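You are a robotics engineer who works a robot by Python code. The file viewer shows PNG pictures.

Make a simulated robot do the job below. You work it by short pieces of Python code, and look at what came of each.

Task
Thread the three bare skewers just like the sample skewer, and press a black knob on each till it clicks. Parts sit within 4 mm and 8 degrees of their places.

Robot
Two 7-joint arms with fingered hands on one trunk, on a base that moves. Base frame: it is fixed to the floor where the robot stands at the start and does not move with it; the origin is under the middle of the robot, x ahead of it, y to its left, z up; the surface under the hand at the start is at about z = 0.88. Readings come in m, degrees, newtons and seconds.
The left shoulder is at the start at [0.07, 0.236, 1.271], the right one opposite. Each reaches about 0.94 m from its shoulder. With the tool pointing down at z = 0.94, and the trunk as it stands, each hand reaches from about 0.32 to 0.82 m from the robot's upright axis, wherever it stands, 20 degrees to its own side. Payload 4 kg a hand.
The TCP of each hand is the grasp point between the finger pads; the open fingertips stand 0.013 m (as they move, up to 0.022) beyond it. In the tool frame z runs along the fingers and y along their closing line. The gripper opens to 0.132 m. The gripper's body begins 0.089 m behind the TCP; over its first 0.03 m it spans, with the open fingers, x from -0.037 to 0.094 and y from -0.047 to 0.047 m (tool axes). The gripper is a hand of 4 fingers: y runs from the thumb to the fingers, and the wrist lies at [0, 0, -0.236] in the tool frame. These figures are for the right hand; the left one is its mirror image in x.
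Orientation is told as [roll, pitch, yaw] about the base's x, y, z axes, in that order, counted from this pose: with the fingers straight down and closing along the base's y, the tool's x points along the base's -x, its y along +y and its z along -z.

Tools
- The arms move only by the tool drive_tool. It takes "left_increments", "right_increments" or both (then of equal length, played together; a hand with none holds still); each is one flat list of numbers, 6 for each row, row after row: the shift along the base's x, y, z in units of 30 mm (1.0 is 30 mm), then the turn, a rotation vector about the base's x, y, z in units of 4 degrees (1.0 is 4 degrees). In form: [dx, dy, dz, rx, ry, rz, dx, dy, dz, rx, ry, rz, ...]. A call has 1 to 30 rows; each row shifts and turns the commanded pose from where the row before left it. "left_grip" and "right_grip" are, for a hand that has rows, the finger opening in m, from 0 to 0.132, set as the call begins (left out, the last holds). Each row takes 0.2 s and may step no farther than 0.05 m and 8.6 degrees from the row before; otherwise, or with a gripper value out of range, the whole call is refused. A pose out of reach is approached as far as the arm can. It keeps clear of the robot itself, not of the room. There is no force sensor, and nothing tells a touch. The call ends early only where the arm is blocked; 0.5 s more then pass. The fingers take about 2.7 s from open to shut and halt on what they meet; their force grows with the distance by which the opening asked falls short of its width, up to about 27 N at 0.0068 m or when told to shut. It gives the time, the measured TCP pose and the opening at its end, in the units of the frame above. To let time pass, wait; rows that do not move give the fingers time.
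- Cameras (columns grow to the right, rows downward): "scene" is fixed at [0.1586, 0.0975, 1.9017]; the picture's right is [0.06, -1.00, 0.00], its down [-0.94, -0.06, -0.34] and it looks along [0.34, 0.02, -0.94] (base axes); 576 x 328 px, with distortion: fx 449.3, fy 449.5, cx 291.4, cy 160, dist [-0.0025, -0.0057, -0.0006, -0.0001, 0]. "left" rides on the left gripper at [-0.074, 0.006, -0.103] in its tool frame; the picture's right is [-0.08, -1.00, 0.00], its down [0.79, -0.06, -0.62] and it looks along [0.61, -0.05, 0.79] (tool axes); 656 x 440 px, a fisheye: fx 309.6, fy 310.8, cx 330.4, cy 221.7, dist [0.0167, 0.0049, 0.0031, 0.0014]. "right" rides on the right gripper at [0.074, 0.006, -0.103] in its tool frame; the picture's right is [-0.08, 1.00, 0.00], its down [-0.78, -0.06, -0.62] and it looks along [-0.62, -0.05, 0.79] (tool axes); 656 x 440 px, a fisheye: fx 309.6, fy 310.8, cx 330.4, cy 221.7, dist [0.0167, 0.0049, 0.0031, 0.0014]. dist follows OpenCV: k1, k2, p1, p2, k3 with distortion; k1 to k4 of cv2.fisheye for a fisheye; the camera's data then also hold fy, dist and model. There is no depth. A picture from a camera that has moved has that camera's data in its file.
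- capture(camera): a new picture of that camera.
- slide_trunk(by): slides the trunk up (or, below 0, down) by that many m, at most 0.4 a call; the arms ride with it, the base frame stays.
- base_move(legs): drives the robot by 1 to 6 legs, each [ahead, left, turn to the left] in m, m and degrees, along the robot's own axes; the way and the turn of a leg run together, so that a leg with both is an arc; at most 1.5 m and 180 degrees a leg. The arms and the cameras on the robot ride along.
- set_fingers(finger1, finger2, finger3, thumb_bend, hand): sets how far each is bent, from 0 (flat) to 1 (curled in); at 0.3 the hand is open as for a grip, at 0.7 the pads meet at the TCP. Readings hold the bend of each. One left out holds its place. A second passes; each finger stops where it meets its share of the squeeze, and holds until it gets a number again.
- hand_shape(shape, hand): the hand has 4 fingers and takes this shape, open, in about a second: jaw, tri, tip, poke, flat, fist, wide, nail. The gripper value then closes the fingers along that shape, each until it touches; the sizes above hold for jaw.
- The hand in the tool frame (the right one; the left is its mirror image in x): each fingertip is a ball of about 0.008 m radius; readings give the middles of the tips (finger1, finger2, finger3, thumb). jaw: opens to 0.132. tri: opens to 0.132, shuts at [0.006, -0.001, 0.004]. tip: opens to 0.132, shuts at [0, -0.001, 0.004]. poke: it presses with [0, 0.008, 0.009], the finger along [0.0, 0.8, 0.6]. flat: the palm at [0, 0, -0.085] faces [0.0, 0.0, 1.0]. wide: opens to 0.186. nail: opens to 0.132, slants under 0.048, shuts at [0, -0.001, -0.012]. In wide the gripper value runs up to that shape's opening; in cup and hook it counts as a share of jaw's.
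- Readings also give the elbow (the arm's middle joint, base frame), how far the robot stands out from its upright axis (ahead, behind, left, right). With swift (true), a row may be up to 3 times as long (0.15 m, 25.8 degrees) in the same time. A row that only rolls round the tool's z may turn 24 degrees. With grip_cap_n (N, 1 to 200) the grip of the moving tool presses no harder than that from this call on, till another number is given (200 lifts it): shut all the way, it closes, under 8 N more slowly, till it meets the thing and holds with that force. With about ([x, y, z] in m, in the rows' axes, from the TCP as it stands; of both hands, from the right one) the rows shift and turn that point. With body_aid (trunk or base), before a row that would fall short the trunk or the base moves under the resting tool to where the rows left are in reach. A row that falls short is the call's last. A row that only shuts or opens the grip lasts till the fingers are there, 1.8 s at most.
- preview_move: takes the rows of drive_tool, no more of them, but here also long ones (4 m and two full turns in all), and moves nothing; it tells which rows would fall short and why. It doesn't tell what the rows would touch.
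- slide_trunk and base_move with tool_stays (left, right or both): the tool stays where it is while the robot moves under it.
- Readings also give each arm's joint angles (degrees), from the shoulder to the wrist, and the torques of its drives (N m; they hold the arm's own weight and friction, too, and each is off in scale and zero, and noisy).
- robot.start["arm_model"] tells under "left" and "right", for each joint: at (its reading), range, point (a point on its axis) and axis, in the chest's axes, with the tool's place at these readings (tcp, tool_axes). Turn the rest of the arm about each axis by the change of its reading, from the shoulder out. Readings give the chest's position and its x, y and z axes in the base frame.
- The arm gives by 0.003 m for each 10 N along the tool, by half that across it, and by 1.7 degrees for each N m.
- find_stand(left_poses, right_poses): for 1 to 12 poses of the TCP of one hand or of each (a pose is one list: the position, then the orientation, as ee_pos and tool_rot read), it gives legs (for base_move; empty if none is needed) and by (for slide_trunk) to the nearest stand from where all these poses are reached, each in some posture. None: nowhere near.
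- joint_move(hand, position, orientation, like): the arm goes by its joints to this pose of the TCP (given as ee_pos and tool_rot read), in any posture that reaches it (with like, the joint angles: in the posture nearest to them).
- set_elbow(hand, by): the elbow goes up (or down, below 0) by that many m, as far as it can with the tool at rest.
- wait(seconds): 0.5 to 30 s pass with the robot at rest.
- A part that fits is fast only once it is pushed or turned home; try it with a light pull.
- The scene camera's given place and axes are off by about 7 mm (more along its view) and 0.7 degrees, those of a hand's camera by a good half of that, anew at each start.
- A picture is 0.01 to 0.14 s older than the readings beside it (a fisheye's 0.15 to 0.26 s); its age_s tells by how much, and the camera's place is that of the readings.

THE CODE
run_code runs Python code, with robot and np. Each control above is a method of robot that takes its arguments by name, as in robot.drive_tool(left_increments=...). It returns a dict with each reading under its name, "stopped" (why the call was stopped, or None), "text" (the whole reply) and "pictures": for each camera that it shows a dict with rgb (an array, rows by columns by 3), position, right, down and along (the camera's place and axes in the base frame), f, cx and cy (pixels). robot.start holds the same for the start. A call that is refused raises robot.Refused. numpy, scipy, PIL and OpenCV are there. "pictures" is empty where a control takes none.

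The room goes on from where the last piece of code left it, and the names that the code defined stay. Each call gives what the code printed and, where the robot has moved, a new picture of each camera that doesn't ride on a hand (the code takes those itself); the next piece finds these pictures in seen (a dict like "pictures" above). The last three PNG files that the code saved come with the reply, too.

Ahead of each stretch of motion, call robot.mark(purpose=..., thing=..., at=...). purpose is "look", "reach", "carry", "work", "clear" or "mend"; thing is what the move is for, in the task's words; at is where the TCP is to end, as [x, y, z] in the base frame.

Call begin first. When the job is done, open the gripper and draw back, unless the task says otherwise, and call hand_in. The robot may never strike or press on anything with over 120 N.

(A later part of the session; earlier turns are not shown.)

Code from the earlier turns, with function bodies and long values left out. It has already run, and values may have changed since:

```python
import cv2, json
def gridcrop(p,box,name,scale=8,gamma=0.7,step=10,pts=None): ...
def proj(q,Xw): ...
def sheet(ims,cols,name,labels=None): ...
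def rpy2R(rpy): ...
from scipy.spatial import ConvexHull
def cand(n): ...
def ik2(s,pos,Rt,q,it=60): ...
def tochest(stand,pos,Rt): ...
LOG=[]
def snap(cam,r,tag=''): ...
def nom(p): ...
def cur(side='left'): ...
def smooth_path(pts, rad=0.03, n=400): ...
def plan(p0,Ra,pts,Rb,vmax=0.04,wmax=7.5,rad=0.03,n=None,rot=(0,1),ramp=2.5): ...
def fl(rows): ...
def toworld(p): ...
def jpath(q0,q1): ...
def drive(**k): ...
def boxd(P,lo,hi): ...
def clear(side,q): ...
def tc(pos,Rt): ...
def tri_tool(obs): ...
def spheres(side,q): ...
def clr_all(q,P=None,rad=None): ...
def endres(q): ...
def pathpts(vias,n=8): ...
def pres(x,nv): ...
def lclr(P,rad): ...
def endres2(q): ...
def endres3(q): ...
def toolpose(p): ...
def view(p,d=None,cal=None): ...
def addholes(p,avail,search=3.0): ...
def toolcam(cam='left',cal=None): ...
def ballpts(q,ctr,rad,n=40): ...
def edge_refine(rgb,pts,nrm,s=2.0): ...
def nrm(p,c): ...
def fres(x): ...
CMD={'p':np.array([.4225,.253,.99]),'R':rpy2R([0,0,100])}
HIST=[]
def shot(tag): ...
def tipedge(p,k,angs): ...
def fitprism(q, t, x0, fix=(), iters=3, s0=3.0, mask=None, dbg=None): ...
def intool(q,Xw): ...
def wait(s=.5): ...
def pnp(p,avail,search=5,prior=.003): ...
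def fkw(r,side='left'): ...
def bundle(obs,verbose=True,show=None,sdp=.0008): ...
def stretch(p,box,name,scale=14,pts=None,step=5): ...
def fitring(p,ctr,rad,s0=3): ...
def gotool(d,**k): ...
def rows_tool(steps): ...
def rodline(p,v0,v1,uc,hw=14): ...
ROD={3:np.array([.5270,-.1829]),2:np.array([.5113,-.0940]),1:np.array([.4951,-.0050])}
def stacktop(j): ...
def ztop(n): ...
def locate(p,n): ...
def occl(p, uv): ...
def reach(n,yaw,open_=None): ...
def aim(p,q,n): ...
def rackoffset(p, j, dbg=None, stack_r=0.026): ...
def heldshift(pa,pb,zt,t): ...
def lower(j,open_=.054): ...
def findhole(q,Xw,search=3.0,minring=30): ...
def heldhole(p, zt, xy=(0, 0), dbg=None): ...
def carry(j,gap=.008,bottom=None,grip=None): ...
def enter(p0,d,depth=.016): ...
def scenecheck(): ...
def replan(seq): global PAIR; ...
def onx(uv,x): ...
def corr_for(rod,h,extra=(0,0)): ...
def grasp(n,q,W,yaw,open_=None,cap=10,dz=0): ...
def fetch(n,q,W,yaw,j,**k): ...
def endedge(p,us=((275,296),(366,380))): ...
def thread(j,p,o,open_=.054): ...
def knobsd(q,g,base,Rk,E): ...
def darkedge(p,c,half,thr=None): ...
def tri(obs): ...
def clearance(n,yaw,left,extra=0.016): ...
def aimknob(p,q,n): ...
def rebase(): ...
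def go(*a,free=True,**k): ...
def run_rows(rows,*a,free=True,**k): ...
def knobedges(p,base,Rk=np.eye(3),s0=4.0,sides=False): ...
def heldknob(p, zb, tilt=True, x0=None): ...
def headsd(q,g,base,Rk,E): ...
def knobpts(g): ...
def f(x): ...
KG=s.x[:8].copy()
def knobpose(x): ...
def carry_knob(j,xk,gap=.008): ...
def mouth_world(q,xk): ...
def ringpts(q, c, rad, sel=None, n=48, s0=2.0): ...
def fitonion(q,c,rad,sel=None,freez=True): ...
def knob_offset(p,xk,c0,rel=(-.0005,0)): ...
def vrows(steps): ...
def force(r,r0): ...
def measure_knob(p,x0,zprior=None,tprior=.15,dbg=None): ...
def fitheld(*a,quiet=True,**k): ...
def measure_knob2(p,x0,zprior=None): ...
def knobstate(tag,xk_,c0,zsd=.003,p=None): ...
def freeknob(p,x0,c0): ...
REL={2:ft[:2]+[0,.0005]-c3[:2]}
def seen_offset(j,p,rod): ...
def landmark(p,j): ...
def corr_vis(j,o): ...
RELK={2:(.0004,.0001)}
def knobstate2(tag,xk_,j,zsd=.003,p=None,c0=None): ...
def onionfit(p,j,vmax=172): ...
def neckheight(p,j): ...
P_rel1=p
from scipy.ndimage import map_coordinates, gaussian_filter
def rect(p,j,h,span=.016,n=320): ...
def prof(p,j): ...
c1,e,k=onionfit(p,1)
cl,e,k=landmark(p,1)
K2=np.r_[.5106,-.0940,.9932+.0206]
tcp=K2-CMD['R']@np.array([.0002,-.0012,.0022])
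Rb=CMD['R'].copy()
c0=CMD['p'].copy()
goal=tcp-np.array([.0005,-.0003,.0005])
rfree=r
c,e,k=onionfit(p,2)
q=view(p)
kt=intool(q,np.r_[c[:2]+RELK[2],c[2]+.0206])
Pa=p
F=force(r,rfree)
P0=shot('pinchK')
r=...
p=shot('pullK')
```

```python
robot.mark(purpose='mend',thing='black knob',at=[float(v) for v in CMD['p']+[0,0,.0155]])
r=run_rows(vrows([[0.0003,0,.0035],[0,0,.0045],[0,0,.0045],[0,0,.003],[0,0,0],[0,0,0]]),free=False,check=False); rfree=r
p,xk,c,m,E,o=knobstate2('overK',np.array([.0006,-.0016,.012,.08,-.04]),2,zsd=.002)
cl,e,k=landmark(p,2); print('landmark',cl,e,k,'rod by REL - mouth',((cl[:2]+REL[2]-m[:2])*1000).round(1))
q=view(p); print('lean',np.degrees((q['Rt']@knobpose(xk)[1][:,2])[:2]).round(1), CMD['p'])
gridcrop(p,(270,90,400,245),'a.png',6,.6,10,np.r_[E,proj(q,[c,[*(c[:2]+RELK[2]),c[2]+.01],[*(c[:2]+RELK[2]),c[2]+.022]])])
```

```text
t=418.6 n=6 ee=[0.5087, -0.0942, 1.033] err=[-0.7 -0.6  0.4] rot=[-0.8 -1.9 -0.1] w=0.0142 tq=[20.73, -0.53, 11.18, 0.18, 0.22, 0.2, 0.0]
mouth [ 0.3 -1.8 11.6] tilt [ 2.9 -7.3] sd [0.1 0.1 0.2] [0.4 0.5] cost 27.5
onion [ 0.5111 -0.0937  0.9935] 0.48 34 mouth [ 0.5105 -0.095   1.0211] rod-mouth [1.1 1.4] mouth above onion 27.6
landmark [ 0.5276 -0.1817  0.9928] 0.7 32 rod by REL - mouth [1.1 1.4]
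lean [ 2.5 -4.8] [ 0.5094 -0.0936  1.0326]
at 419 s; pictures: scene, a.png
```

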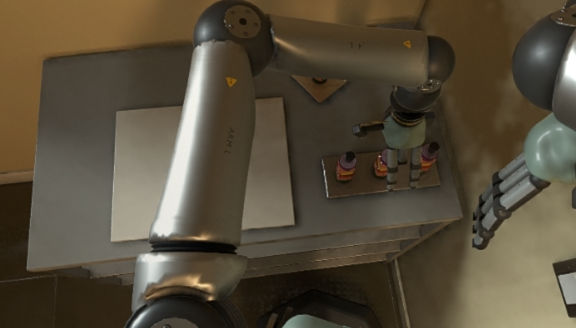

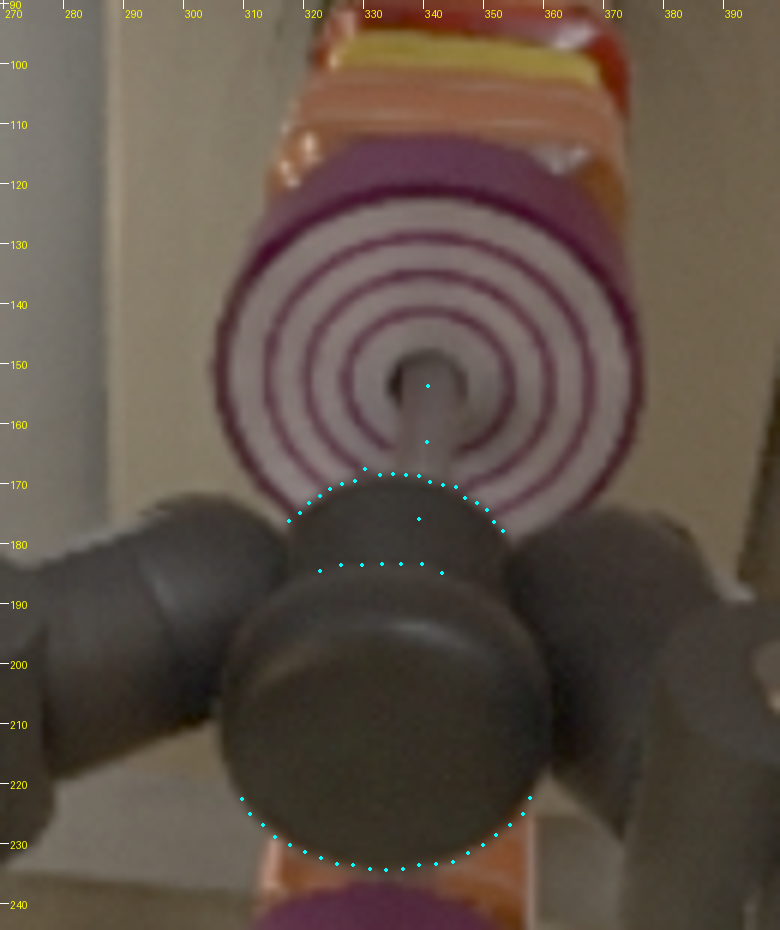

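```python
d=np.array([.0006,.0012,-.0024])
rows=np.array(vrows([d*[.6,.6,.5],d*[.4,.4,.5],[0,0,0],[0,0,0]])).reshape(-1,6); rows[:2,3]=-.6/4; rows[:2,4]=-.7/4
r=run_rows(rows,free=False); rfree=r
p,xk,c,m,E,o=knobstate2('lowK',xk,2,zsd=.001)
cl,e,k=landmark(p,2); print('landmark',cl,e,k,'rod by REL - mouth',((cl[:2]+REL[2]-m[:2])*1000).round(1))
q=view(p); print('lean',np.degrees((q['Rt']@knobpose(xk)[1][:,2])[:2]).round(1),CMD['p'])
gridcrop(p,(270,90,400,245),'a.png',6,.6,10,np.r_[E,proj(q,[c,[*(c[:2]+RELK[2]),c[2]+.01],[*(c[:2]+RELK[2]),c[2]+.022]])])
```

```text
t=419.5 n=4 ee=[0.5099, -0.0943, 1.0311] err=[-0.1 -1.9  0.9] rot=[-2.4 -3.4 -0. ] w=0.0142 tq=[19.87, -0.02, 11.26, 0.56, 0.43, 0.31, 0.04]
mouth [ 0.4 -1.9 11.6] tilt [ 3.2 -7.1] sd [0.1 0.1 0.2] [0.4 0.5] cost 24.1
onion [ 0.5105 -0.0937  0.9939] 0.06 34 mouth [ 0.5107 -0.0941  1.02  ] rod-mouth [0.2 0.4] mouth above onion 26.1
landmark [ 0.5269 -0.1819  0.9932] 0.64 31 rod by REL - mouth [0.2 0.2]
lean [ 0.6 -3.1] [ 0.51   -0.0924  1.0302]
at 420 s; pictures: scene, a.png
```

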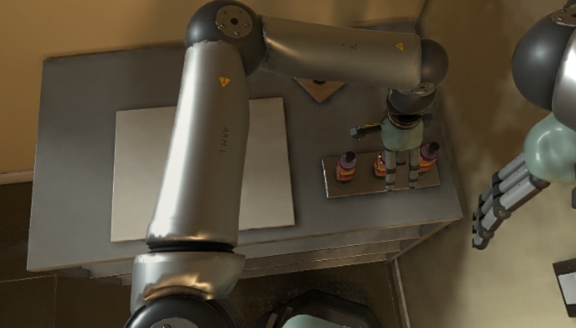

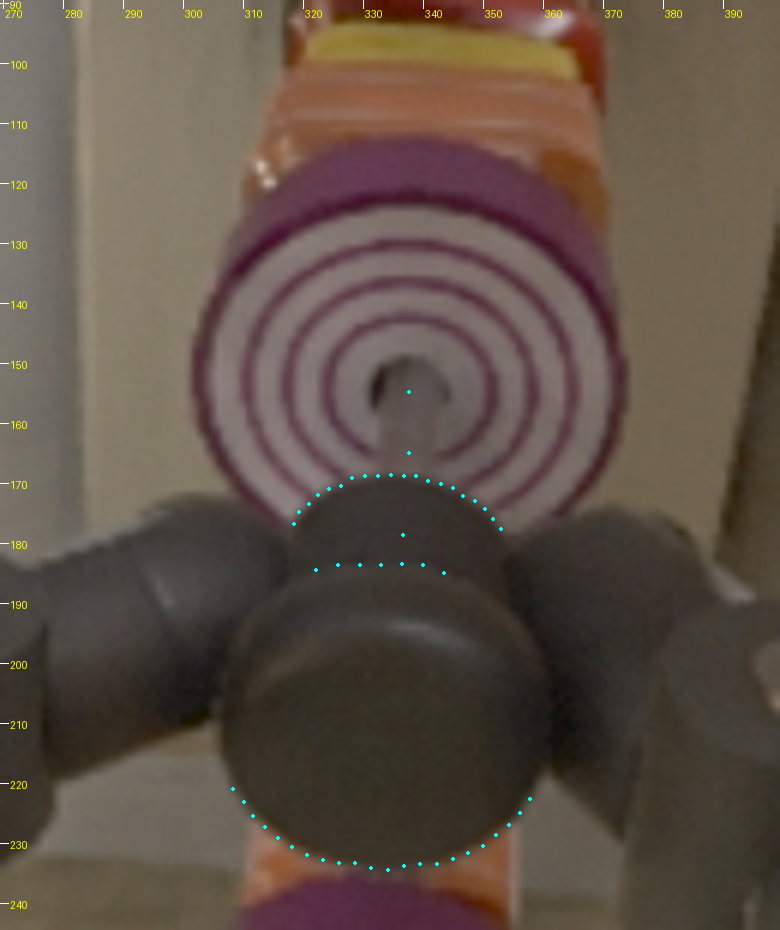

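```python
robot.mark(purpose='work',thing='black knob',at=[.510,-.0935,1.013])
r=run_rows(vrows([[0.0001,0,-.0018],[0,0,-.0024],[0,0,-.0024],[0,0,-.002],[0,0,0]]),free=False)
F=force(r,rfree); print('force',F.round(1),CMD['p'])
assert F[2]<5 and r['left_ee_pos'][2]<1.0245
rin=r
r=run_rows(vrows([[0,0,-.003],[0,0,-.003],[0,0,-.003],[0,0,-.0022],[0,0,-.001],[0,0,0]]),grip=0.0,cap=27,free=False,check=False)
print('force',force(r,rfree).round(1),force(r,rin).round(1),CMD['p'])
p=shot('pressK'); P_half=p; print(neckheight(p,2))
gridcrop(p,(270,90,400,255),'a.png',6,.6,10)
```

```text
t=420.9 n=5 ee=[0.5104, -0.0948, 1.0214] err=[ 0.3 -2.4 -0.2] rot=[-2.4 -3.4 -0. ] w=0.0142 tq=[20.44, -0.21, 11.9, 0.76, 0.19, 0.14, 0.01]
force [-0.4 -0.7 -1.8] [ 0.5101 -0.0924  1.0216]
t=422.2 n=6 ee=[0.5104, -0.0938, 1.0125] err=[ 0.3 -1.4  3.1] rot=[-2.4 -3.5 -0. ] w=0.0148 tq=[17.57, -1.67, 8.69, 1.4, 0.26, 0.18, 0.06]
force [0.2 0.1 6.8] [0.5 0.8 8.6] [ 0.5101 -0.0924  1.0094]
(array([11.1,  0.3]), array([ 0.5107, -0.0942,  0.9926]), np.float64(0.12))
at 422 s; pictures: scene, a.png
```

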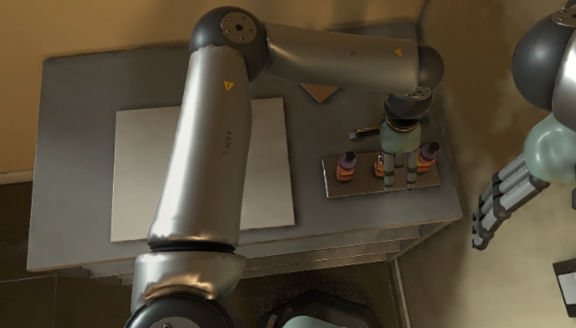

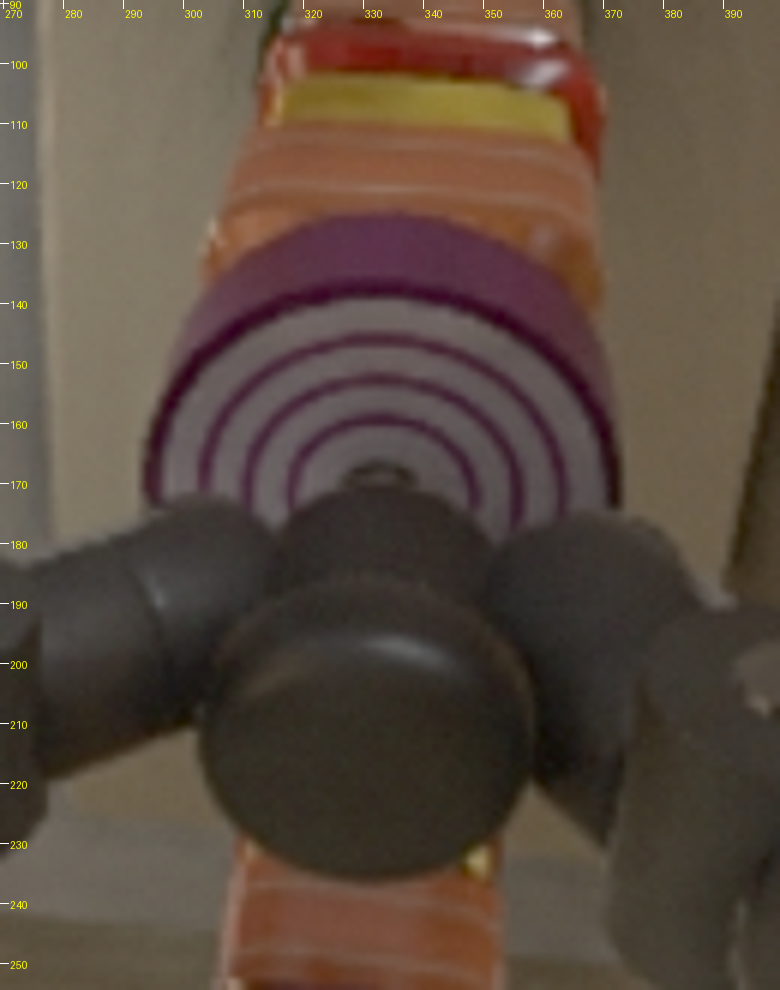

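```python
r=run_rows(vrows([[0,0,-.003],[0,0,-.003],[0,0,-.0018],[0,0,-.001],[0,0,0]]),free=False,check=False)
print('force',force(r,rfree).round(1),force(r,rin).round(1),CMD['p'])
p=shot('pressK'); P_press=p; print(neckheight(p,2))
sheet([np.array(gridcrop(a,(285,115,385,250),None,5,.6,10)) for a in (P_half,p)],2,'a.png')
```

```text
t=423.3 n=5 ee=[0.511, -0.0933, 1.01] err=[ 0.9 -0.9  9.4] rot=[-2.6 -3.7  0.1] w=0.0155 tq=[11.62, -1.49, 3.77, 0.94, 0.21, -0.37, 0.01]
force [-1.6  1.1 22.8] [-1.2  1.8 24.6] [ 0.5101 -0.0924  1.0006]
(array([10.5, -0.3]), array([ 0.5106, -0.0938,  0.9927]), np.float64(0.19))
at 423 s; pictures: scene, a.png
```

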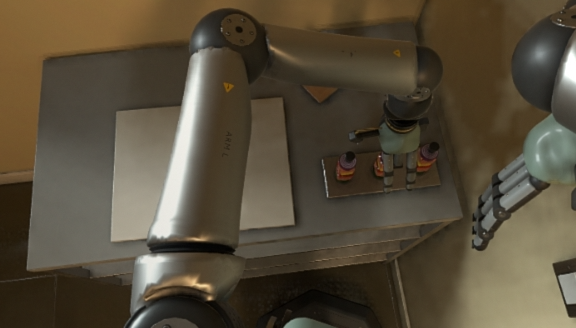

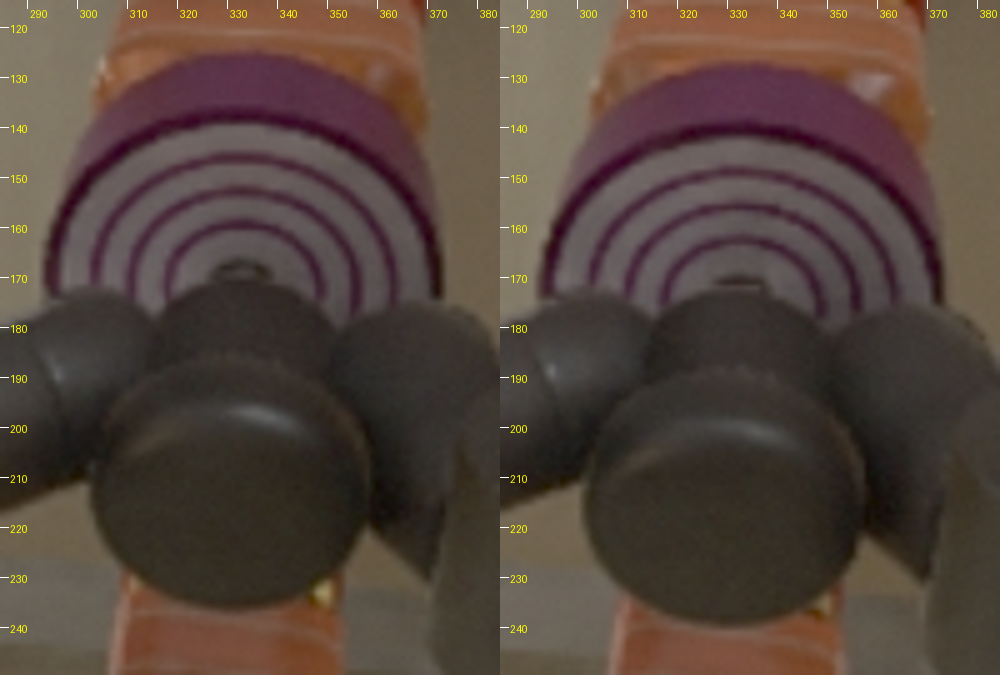

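```python
def knobfit2(p,j,show=False):
    c,e,k=onionfit(p,j); q=view(p); g=p['rgb'].astype(float); out=[]; EE=[]
    def sil(h,dx=0,dy=0):
        b=np.r_[c[:2]+RELK[j]+[dx,dy],c[2]+h]; res=[]
        for P_ in knobpts(KG):
            uv=proj(q,P_+b); res.append(uv[ConvexHull(uv).vertices])
        return res
    neck,head=sil(.0105)
    # neck: near edge, left and right of the hole ; head: far edge
    def edge_at(poly,u,top):
        pp=np.r_[poly,poly[:1]]; vs=[a[1]+(b[1]-a[1])*(u-a[0])/(b[0]-a[0]) for a,b in zip(pp[:-1],pp[1:]) if (a[0]-u)*(b[0]-u)<0]; return min(vs) if top else max(vs)
    lum=g.mean(-1); u0=neck[neck[:,1].argmin(),0]; u0=neck[:,0].mean(); dn=[]
    for du in (-10,-9,-8,9,10,11):
        v=edge_at(neck,u0+du,True); vs=np.arange(v-3,v+5,.1); ln=map_coordinates(lum,[vs,np.full_like(vs,u0+du)],order=3); dn.append(vs[np.gradient(ln).argmin()]-v)
    u1=head[:,0].mean(); dh=[]
    for du in (-8,-5,-2,2,5,8):
        v=edge_at(head,u1+du,False); vs=np.arange(v-4,v+6,.1); ln=map_coordinates(lum,[vs,np.full_like(vs,u1+du)],order=3); dh.append(vs[np.gradient(ln).argmax()]-v)
    return np.round([np.median(dn[:3]),np.median(dn[3:]),np.median(dh)],1),round(c[2],4),e
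for pp in LOG:
    if pp['tag'] in('pressK','pressK2','pullK','relK','easeK','freeK','regrip','pinchK') and pp['id']>54:
        j=min(ROD,key=lambda j:abs(ROD[j][1]-pp['ee'][1])); print(pp['id'],pp['tag'],j,pp['rpy'],*knobfit2(pp,j))
```

```text
55 pressK 3 [  3.7   0.5 100.2] [2.  0.2 1.4] 0.9932 0.34
56 pressK2 3 [  3.6   0.5 100.2] [ 0.7  0.3 -0.7] 0.9941 0.13
57 pullK 3 [  3.8   0.3 100.2] [ 0.5  0.3 -0.3] 0.9931 0.05
58 relK 3 [  3.7   0.3 100.2] [ 0.7  0.3 -0.5] 0.9932 0.06
94 pressK 2 [ 5.1  1.3 99.9] [-0.7 -0.1 -0.2] 0.9932 0.03
95 pullK 2 [ 5.3  1.1 99.9] [-0.  -0.  -0.4] 0.9931 0.04
96 relK 2 [ 5.3  1.1 99.8] [0.1 0.7 0.4] 0.993 0.09
132 pressK 1 [  6.    1.5 100. ] [ 0.2 -2.8  0. ] 0.9929 0.2
133 pullK 1 [ 6.4  1.5 99.8] [2.1 3.3 0.1] 0.9937 0.07
134 freeK 1 [  6.5   1.1 100. ] [ 0.5 -1.6  1.2] 0.9929 0.06
135 regrip 1 [  6.5   1.1 100. ] [ 1.  -2.1  1. ] 0.9939 0.05
136 pinchK 1 [  6.4   1.1 100. ] [ 2.  -1.7  3.6] 0.9919 0.03
137 pullK 1 [ 6.4  1.1 99.9] [ 4.3 -1.5  5.9] 0.9943 0.09
141 pressK 1 [  4.5   2.6 100. ] [ 0.5 -0.  -0.4] 0.9934 0.27
142 pullK 1 [ 4.5  2.4 99.9] [4.2 4.8 5.5] 0.9945 0.07
145 pressK 1 [ 4.5  2.4 99.8] [1.7 2.  1.7] 0.9924 0.29
146 pressK 1 [ 4.4  2.5 99.8] [ 0.2  0.2 -0.2] 0.9924 0.01
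147 pressK 1 [ 4.4  2.5 99.8] [ 0.1 -2.4 -0.1] 0.9933 0.07
148 easeK 1 [  4.5   2.4 100. ] [ 0.4 -0.3 -0.3] 0.994 0.25
149 pullK 1 [ 4.5  2.2 99.9] [ 0.3 -2.7  0.6] 0.9932 0.17
150 pullK 1 [ 4.6  2.2 99.9] [ 0.5 -2.7  0.1] 0.9933 0.14
151 relK 1 [ 4.6  2.2 99.9] [0.4 0.2 0.3] 0.9928 0.35
152 regrip 2 [ 4.6  2.2 99.9] [-0.1  1.3  3.9] 0.9926 0.05
153 pinchK 2 [ 4.5  2.2 99.9] [-0.1  1.3  3.6] 0.9926 0.06
154 pullK 2 [ 4.5  2.2 99.9] [3.2 4.9 5.2] 0.9933 0.03
157 pressK 2 [ 3.3  4.1 99.9] [1.  0.9 1.4] 0.9926 0.12
158 pressK 2 [  3.2   4.3 100. ] [-0.5  0.2 -0.5] 0.9927 0.19
at 423 s; pictures: none, as the robot has not moved
```

```python
r=run_rows(vrows([[0,0,.004],[0,0,.0035],[0,0,.0023],[0,0,.001],[0,0,0]]),grip=0.0,cap=14,free=False,check=False)
F=(force(r,rfree)+force(r,rin))/2; print('force',F.round(1),CMD['p']); P_ease=shot('easeK'); print(knobfit2(P_ease,2))
dz=float(np.clip((3.5+F[2])/2500,0,.0028))
if dz>.0004:
    r=run_rows(vrows([[0,0,dz/2],[0,0,dz/2],[0,0,0],[0,0,0]]),free=False,check=False)
    F=(force(r,rfree)+force(r,rin))/2; print('force',F.round(1),CMD['p'])
p=shot('pullK'); P_pull=p; print(knobfit2(p,2),neckheight(p,2))
sheet([np.array(gridcrop(a,(285,115,385,250),None,5,.6,10)) for a in (P_press,P_ease,p)],3,'a.png')
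```

```text
t=424.5 n=5 ee=[0.5113, -0.0939, 1.0118] err=[ 1.2 -1.5  0.4] rot=[-2.3 -3.5 -0. ] w=0.0138 tq=[18.87, -0.56, 9.98, 0.51, 0.43, -0.06, 0.06]
force [-1.   0.7  5. ] [ 0.5101 -0.0924  1.0114]
(array([-0.4, -0.3, -0.7]), np.float64(0.9937), np.float64(0.14))
t=425.8 n=4 ee=[0.5111, -0.0929, 1.0143] err=[ 1.  -0.5  0.1] rot=[-2.3 -3.5 -0. ] w=0.0127 tq=[20.99, -0.57, 12.26, 1.66, 0.27, 0.82, 0.06]
force [ 2.4 -0.4 -3.5] [ 0.5101 -0.0924  1.0142]
(array([-0.4, -0.1, -1.3]), np.float64(0.9941), np.float64(0.09)) (array([10.5, -0.3]), array([ 0.5112, -0.0933,  0.9941]), np.float64(0.09))
at 426 s; pictures: scene, a.png
```

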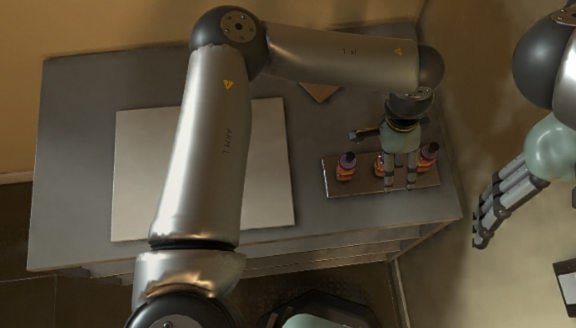

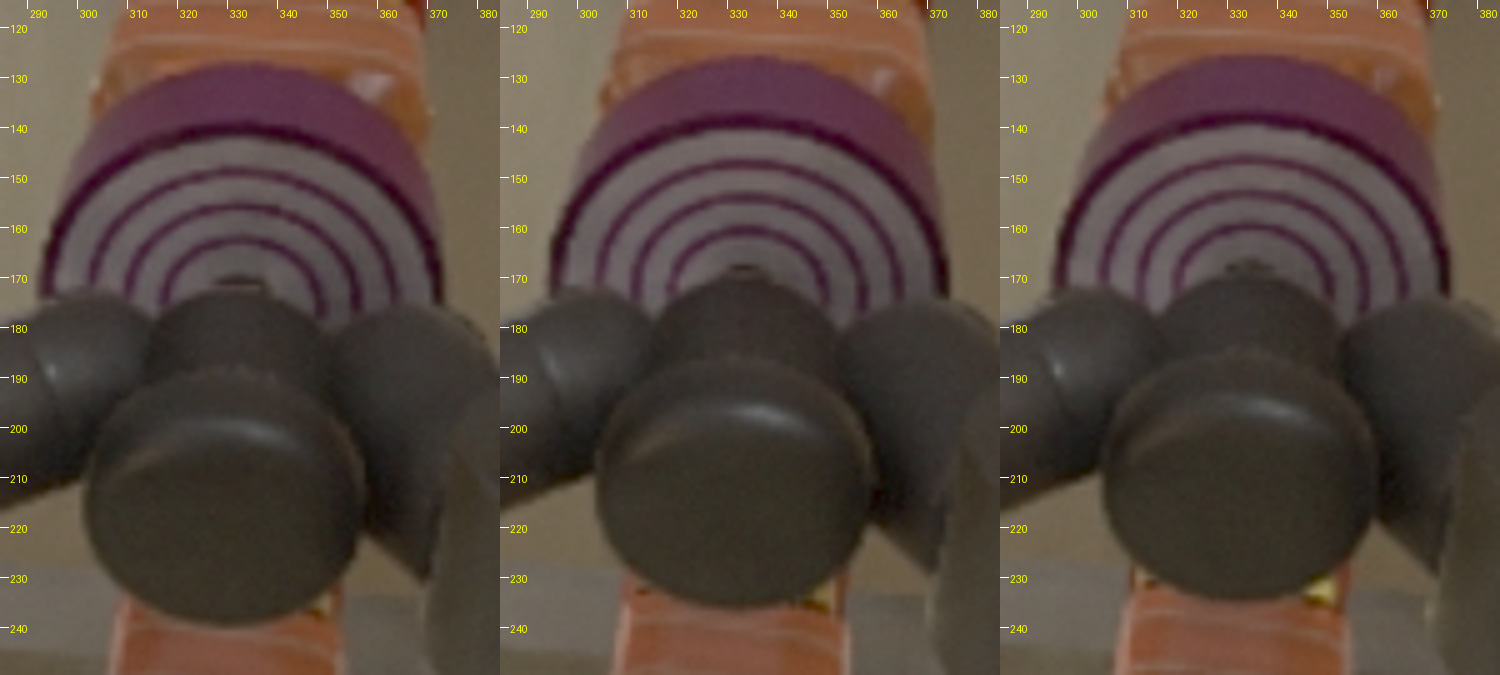

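```python
robot.mark(purpose='clear',thing='black knob',at=[.511,-.093,1.06])
r=run_rows(vrows([[.0005,0,-.002],[0,0,0]]),grip=.046,free=False,check=False,cap=10); r=wait()
p=shot('relK'); P_rel2=p; print(knobfit2(p,2),neckheight(p,2), r['left_grip_width'])
sheet([np.array(gridcrop(a,(285,115,385,250),None,5,.6,10)) for a in (LOG[152],P_pull,p)],3,'a.png')
# the pull that skewer 3's knob had, by the torques
hs={h[3]['time']:h[3] for h in HIST}
for t in (143.3,144.5,145.8): print(t,force(hs[149.7],hs[t]).round(1),force(hs[148.4],hs[t]).round(1),force(hs[147.3],hs[t]).round(1))
```

```text
t=426.7 n=2 ee=[0.5103, -0.0924, 1.0115] err=[-0.3  0.  -0.7] rot=[-2.3 -3.5 -0. ] w=0.0177 tq=[19.85, -1.16, 11.4, 0.91, 0.38, 0.08, 0.03]
wait t=427.3 ee=[0.5102, -0.0925, 1.0115] err=[-0.4 -0.1 -0.7] rot=[-2.3 -3.5 -0. ] w=0.0443 q=[92.5, 18.2, -111.0, 92.5, -65.3, 4.0, 8.2]
(array([-0.4, -0.2, -0.4]), np.float64(0.9924), np.float64(0.22)) (array([10.6, -0.2]), array([ 0.5109, -0.0932,  0.9924]), np.float64(0.22)) 0.0443
143.3 [-0.6 -2.5 -7.2] [-0.7 -1.2 16.2] [-3.1 -0.2  8.9]
144.5 [-1.  -2.1 -5.2] [-1.1 -0.7 18.1] [-3.5  0.2 10.8]
145.8 [-0.1 -2.  -6.2] [-0.2 -0.7 17.2] [-2.6  0.3  9.9]
at 427 s; pictures: scene, a.png
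```

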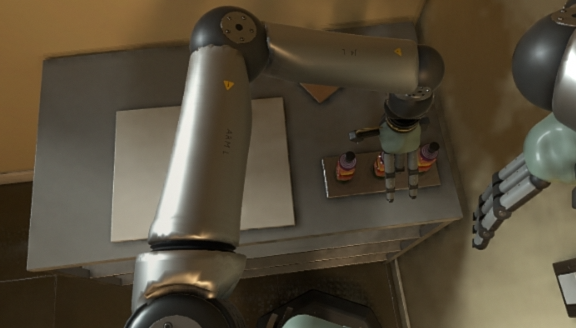

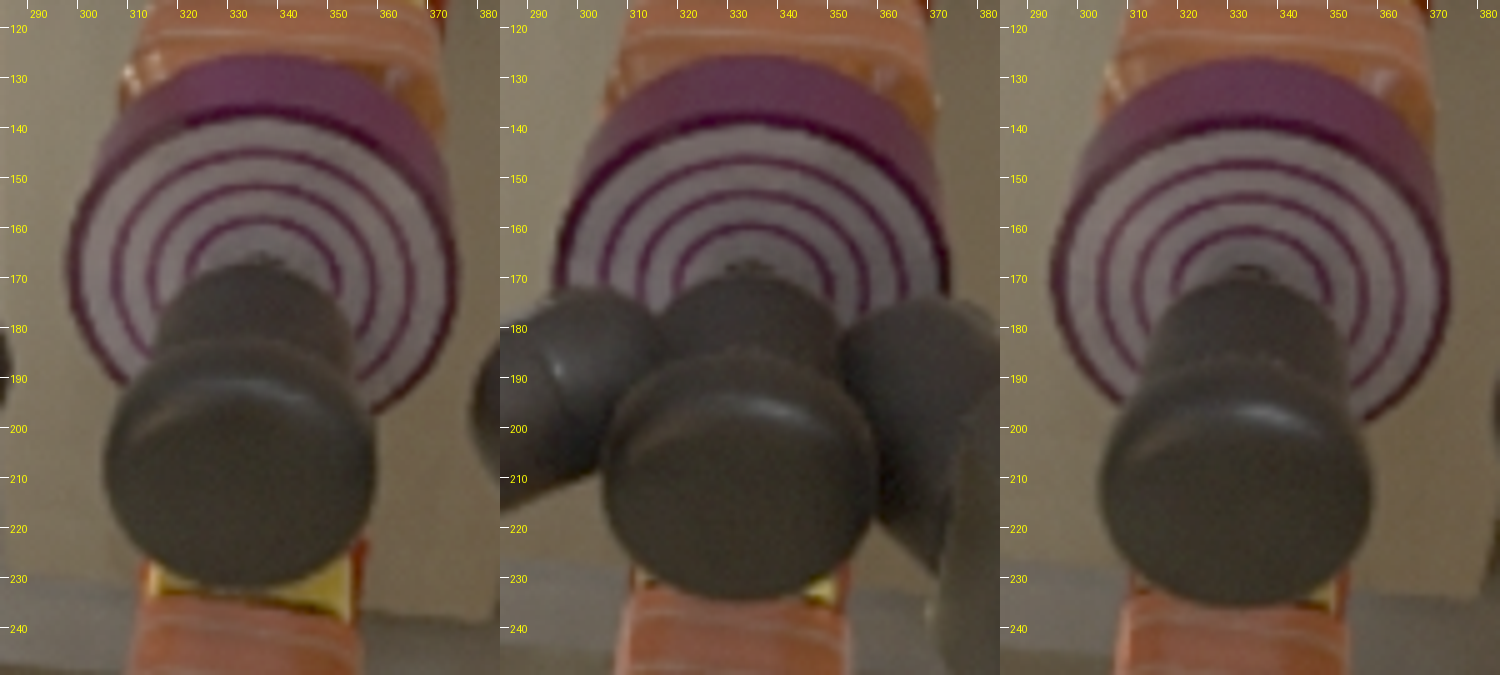

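```python
p=P_rel2; cl,e,k=landmark(p,2); print(cl)
K3=np.r_[.5270,-.1820,.9932+.0206]
Rb=rpy2R([4.0,1.0,100]); tcp=K3-Rb@np.array([.0002,-.0012,.0016]); print(tcp,CMD['p'])
robot.mark(purpose='reach',thing='black knob',at=[float(v) for v in tcp])
c0=CMD['p'].copy(); goal=tcp-np.array([.0002,-.0005,.0003])
r=go([(c0+goal)/2+[0,0,.004],goal],Rb=Rb,vmax=.025,rad=.03,ramp=2,pad=2,grip=.04,free=False); rfree=r
p=shot('regrip'); c,e,k=onionfit(p,3); q=view(p); kt=intool(q,np.r_[c[:2]+RELK[3],c[2]+.0206]); print('knob waist in tool',(kt*1000).round(1),neckheight(p,3),knobfit2(p,3))
gridcrop(p,(270,100,410,260),'a.png',6,.6,10)
```

```text
[ 0.5274 -0.181   0.9923]
[ 0.5259 -0.182   1.0155] [ 0.5106 -0.0924  1.0122]
t=429.6 n=8 ee=[0.5264, -0.1836, 1.015] err=[ 0.7 -2.1 -0.2] rot=[-2.2 -3.2 -0.2] w=0.0397 q=[91.9, 2.4, -111.3, 74.8, -66.1, 7.9, 7.4]
knob waist in tool [-1.7 -2.2  0.9] (array([10.8,  0.1]), array([ 0.529 , -0.1806,  0.9928]), np.float64(0.04)) (array([ 0.1,  0.3, -0.2]), np.float64(0.9928), np.float64(0.04))
at 430 s; pictures: scene, a.png
```

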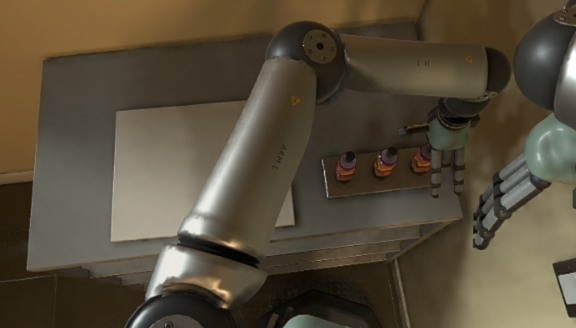

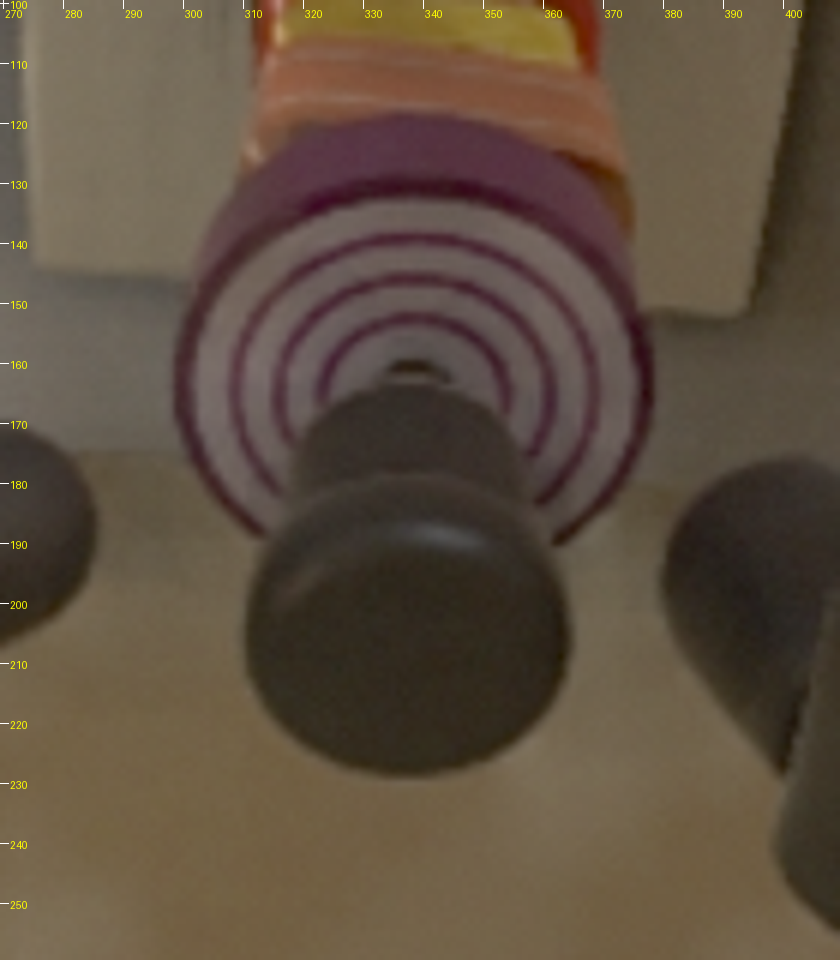

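```python
print(r['left_tool_rot'])
CMD['R']=cv2.Rodrigues(np.radians(np.array([-2.2,-3.4,0.])))[0]@CMD['R']
Kw=q['t']+q['Rt']@kt
tcp=Kw-Rb@np.array([.0001,-.0012,.0016]); d=tcp-q['t']+.35*(q['t']-CMD['p']); print('move',(d*1000).round(1))
r=go([CMD['p']+d],Rb=Rb,vmax=.002,ramp=1,pad=2,free=False); rfree=r
p=shot('regrip'); c,e,k=onionfit(p,3); q=view(p); kt=intool(q,np.r_[c[:2]+RELK[3],c[2]+.0206]); print('knob waist in tool',(kt*1000).round(1),neckheight(p,3),knobfit2(p,3),r['left_tool_rot'])
gridcrop(p,(270,100,410,260),'a.png',6,.6,10)
```

```text
[1.2, 3.7, 99.7]
move [1.2 1.2 0.4]
t=430.6 n=3 ee=[0.5275, -0.1805, 1.0153] err=[ 0.6 -0.3 -0.2] rot=[-0.2 -0.1 -0.2] w=0.0397 q=[91.8, 0.2, -112.0, 69.3, -68.4, 13.1, 4.5]
knob waist in tool [0.7 0.8 2.3] (array([10.6, -0. ]), array([ 0.5271, -0.1798,  0.993 ]), np.float64(0.04)) (array([ 0.3,  0.1, -0.5]), np.float64(0.993), np.float64(0.04)) [3.9, 1.2, 99.8]
at 431 s; pictures: scene, a.png
```

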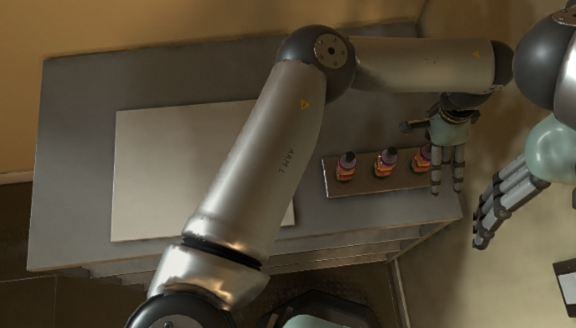

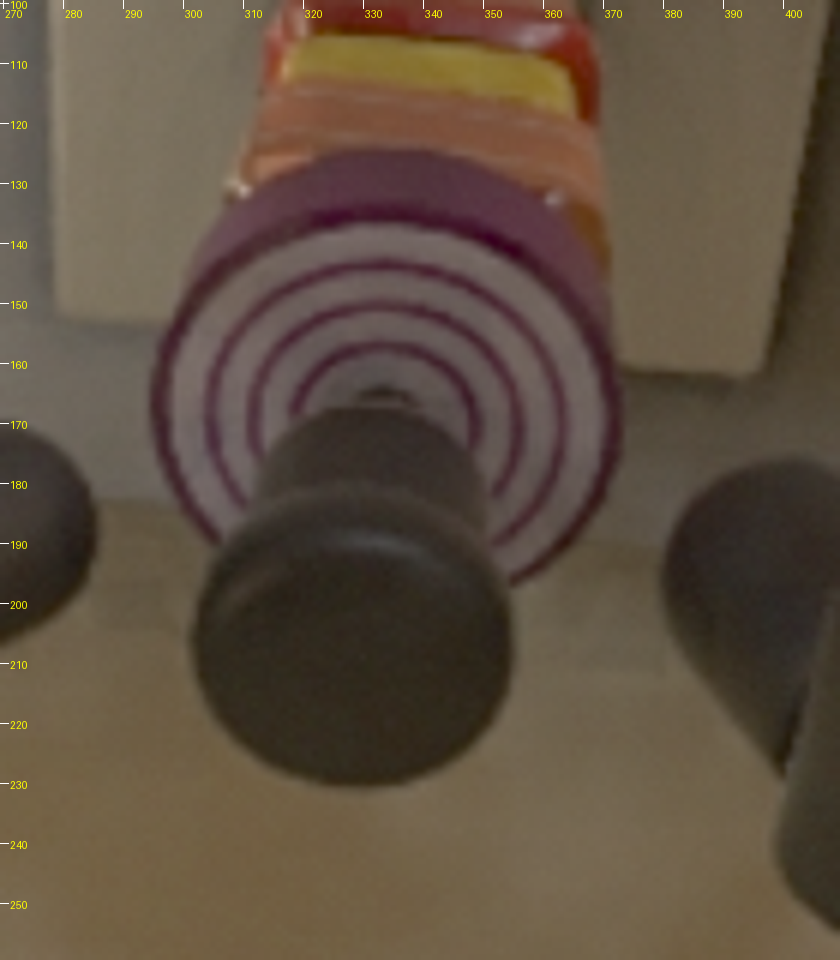

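```python
robot.mark(purpose='work',thing='black knob',at=[float(v) for v in CMD['p']+[0,0,.002]])
Pa=p
r=run_rows(np.zeros((1,6)),grip=0.0,cap=12,free=False,check=False)
if r['left_grip_width']>.019: r=wait()
F=force(r,rfree); print('force',F.round(1)); P0=shot('pinchK'); print(knobfit2(P0,3))
if F[2]>-2.5:
    dz=float(np.clip((3.2+F[2])/2200,.0008,.0016))
    r=run_rows(vrows([[0,0,dz/2],[0,0,dz/2],[0,0,0],[0,0,0]]),free=False,check=False)
    print('force',force(r,rfree).round(1),CMD['p'])
p=shot('pullK'); print(knobfit2(p,3),neckheight(p,3))
sheet([np.array(gridcrop(a,(285,115,385,245),None,5,.6,10)) for a in (Pa,P0,p)],3,'a.png')
```

```text
t=432.7 n=1 ee=[0.5274, -0.181, 1.015] err=[ 0.5 -0.8 -0.5] rot=[-0.2 -0.1 -0.1] w=0.0119 tq=[21.75, -0.67, 9.88, -0.66, 0.12, 0.09, -0.04]
force [-0.4 -0.3 -0.7]
(array([ 0.7,  0.1, -0.2]), np.float64(0.9929), np.float64(0.09))
t=433.7 n=4 ee=[0.5271, -0.1808, 1.0153] err=[ 0.2 -0.6 -1.4] rot=[-0.2 -0.1 -0.1] w=0.0116 tq=[21.95, -0.78, 10.22, 0.51, -0.13, 0.76, 0.01]
force [ 2.3 -1.  -2.9] [ 0.5269 -0.1802  1.0167]
(array([-0.1, -0. , -0.7]), np.float64(0.993), np.float64(0.08)) (array([10.4, -0. ]), array([ 0.5272, -0.1803,  0.993 ]), np.float64(0.08))
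at 434 s; pictures: scene, a.png
```

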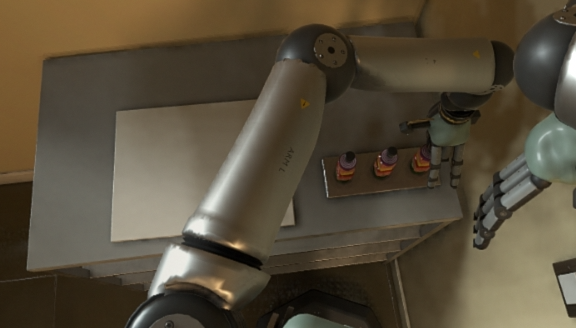

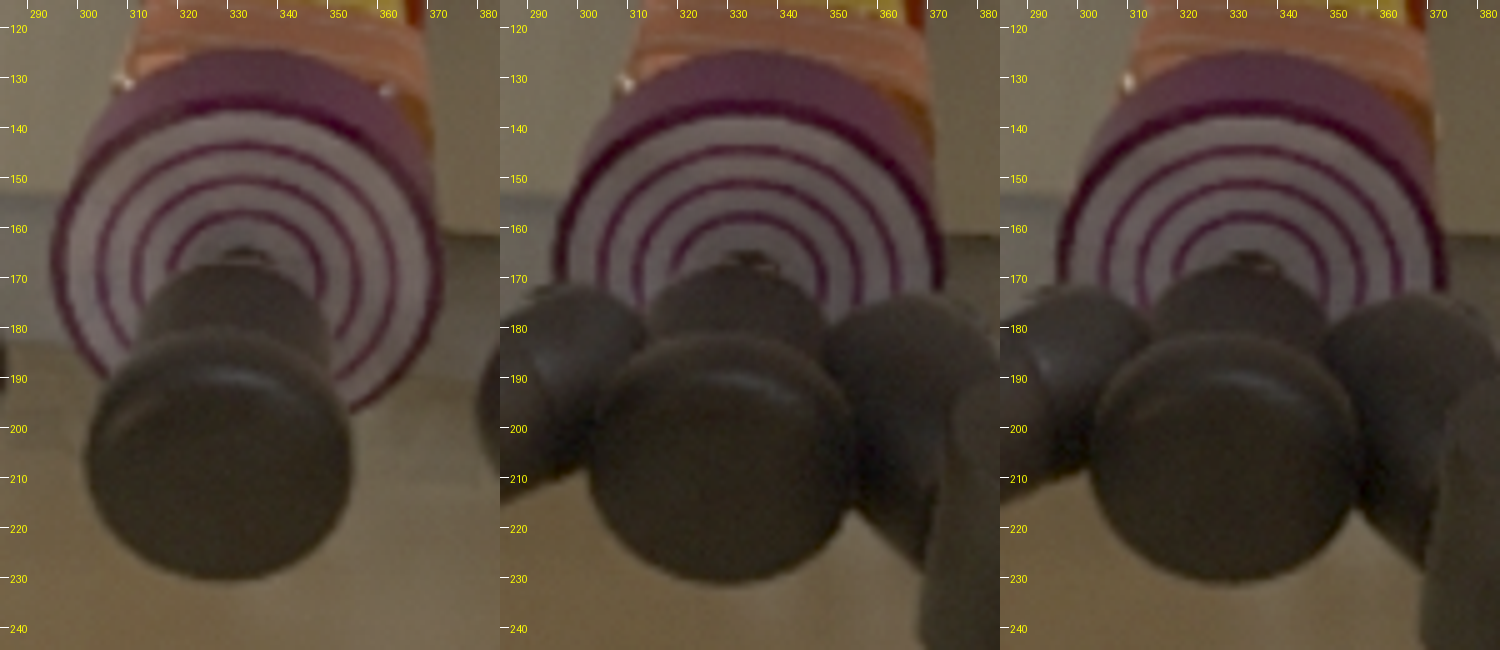

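```python
robot.mark(purpose='clear',thing='black knob',at=[.43,.27,1.06])
r=run_rows(vrows([[.0004,0,-.0014],[0,0,0]]),grip=.054,free=False,check=False,cap=10); r=wait()
p=shot('relK'); print(knobfit2(p,3),neckheight(p,3), r['left_grip_width'])
gridcrop(p,(270,100,410,260),'a.png',5,.6,10)
```

```text
t=434.6 n=2 ee=[0.5273, -0.1804, 1.0154] err=[ 0.  -0.2  0.1] rot=[-0.2 -0.1 -0.1] w=0.0146 tq=[21.6, -0.74, 9.53, 0.09, 0.08, 0.13, 0.03]
wait t=435.2 ee=[0.5273, -0.1803, 1.0153] err=[ 0.  -0.1  0. ] rot=[-0.2 -0.1 -0.2] w=0.0506 q=[91.9, 0.3, -111.9, 69.5, -68.4, 13.0, 4.5]
(array([ 0.4, -0. , -0.5]), np.float64(0.993), np.float64(0.02)) (array([10.3,  0.1]), array([ 0.5272, -0.1803,  0.993 ]), np.float64(0.02)) 0.0506
at 435 s; pictures: scene, a.png
```

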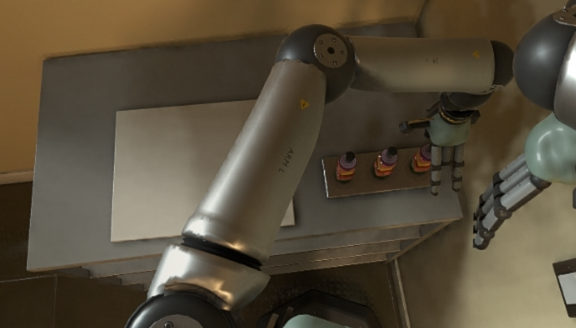

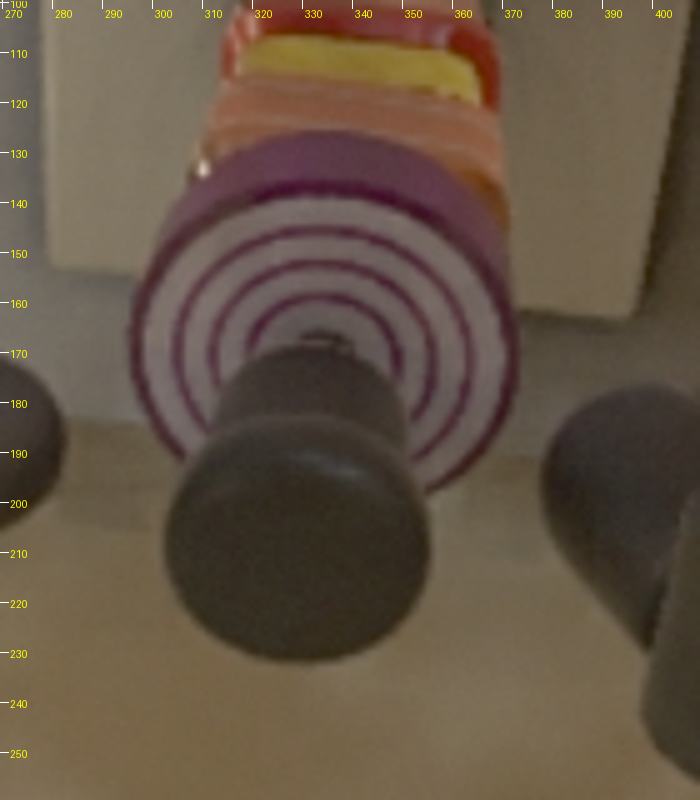

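```python
c=CMD['p'].copy()
robot.mark(purpose='clear',thing='skewers',at=[.43,.27,1.06])
r=go([[c[0],c[1],1.062],[.487,.045,1.062],[.43,.27,1.06]],100,vmax=.042,rad=[.03,.08],rot=(.15,.6),ramp=3,pad=1,grip=.08)
ps=snap('scene',r,'final'); pl=shot('final'); pr=snap('right',r,'final')
gridcrop(ps,(280,30,460,210),'a.png',6,.7,0)
from PIL import Image
Image.fromarray(np.concatenate([pl['rgb'],pr['rgb']],1)).save('b.png')
```

```text
t=439.3 n=16 ee=[0.4281, 0.2701, 1.0583] err=[-1.9  0.1 -1.7] rot=[ 0.1  0.2 -0.3] w=0.0779 q=[111.3, 80.5, -123.8, 131.5, -78.2, -5.8, -16.8]
at 439 s; pictures: scene, a.png, b.png
```

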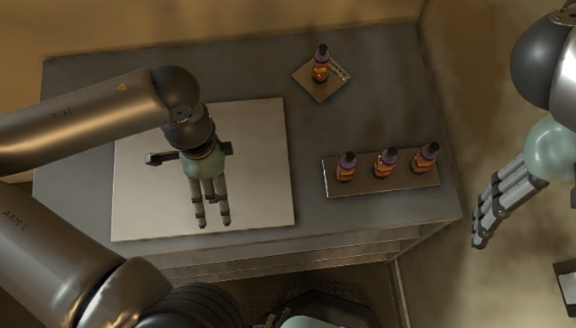

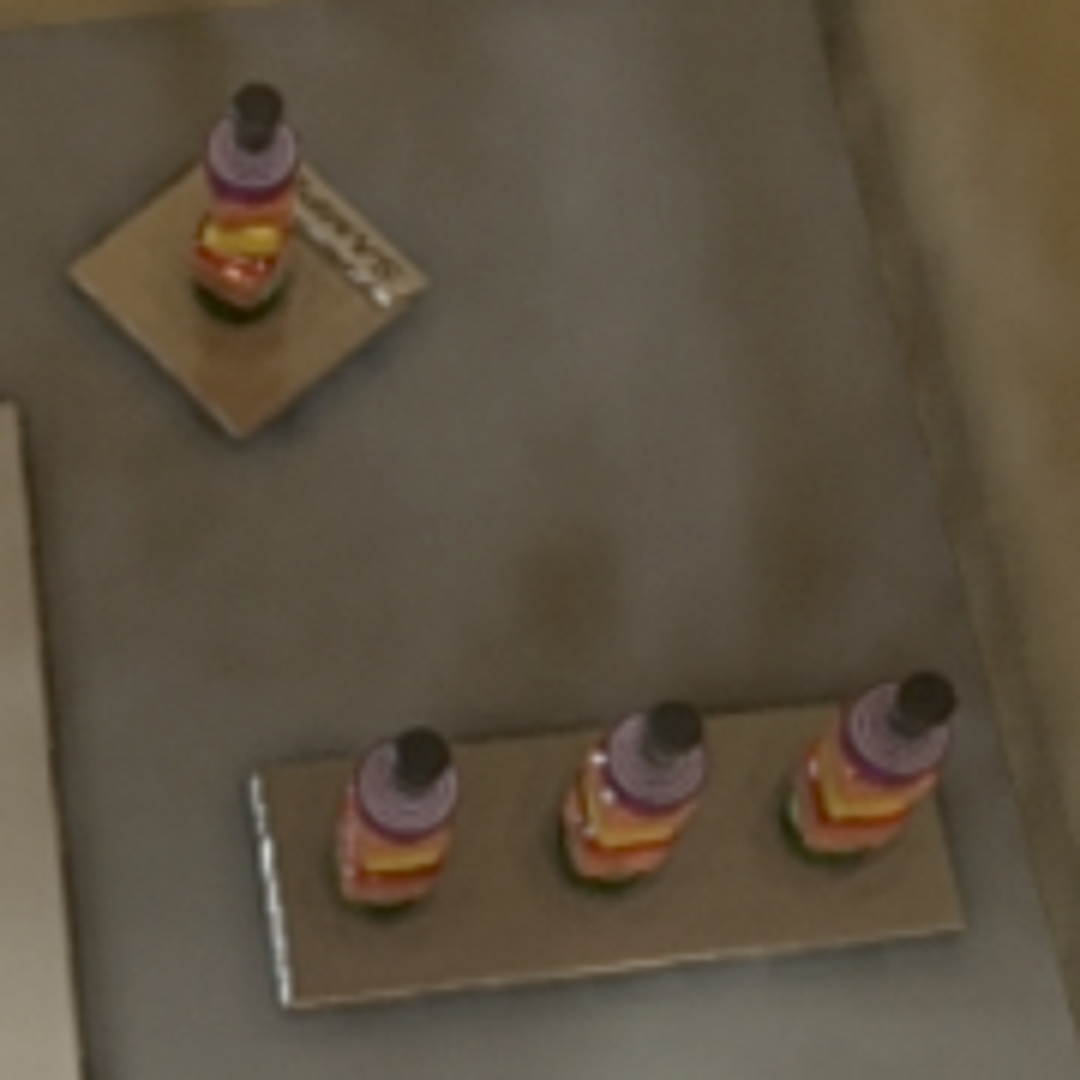

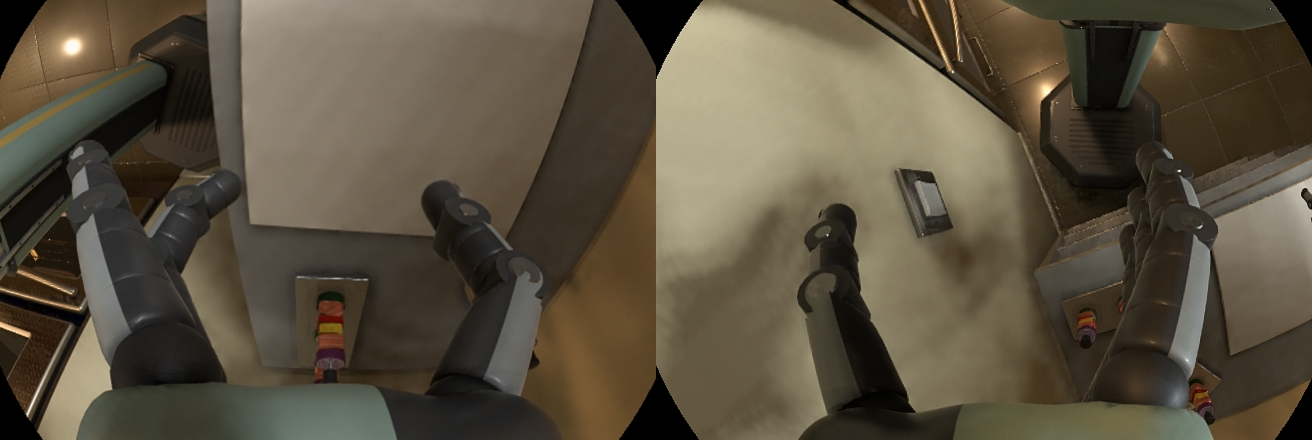

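Request:
hand_in()

```text
Handed in.
```

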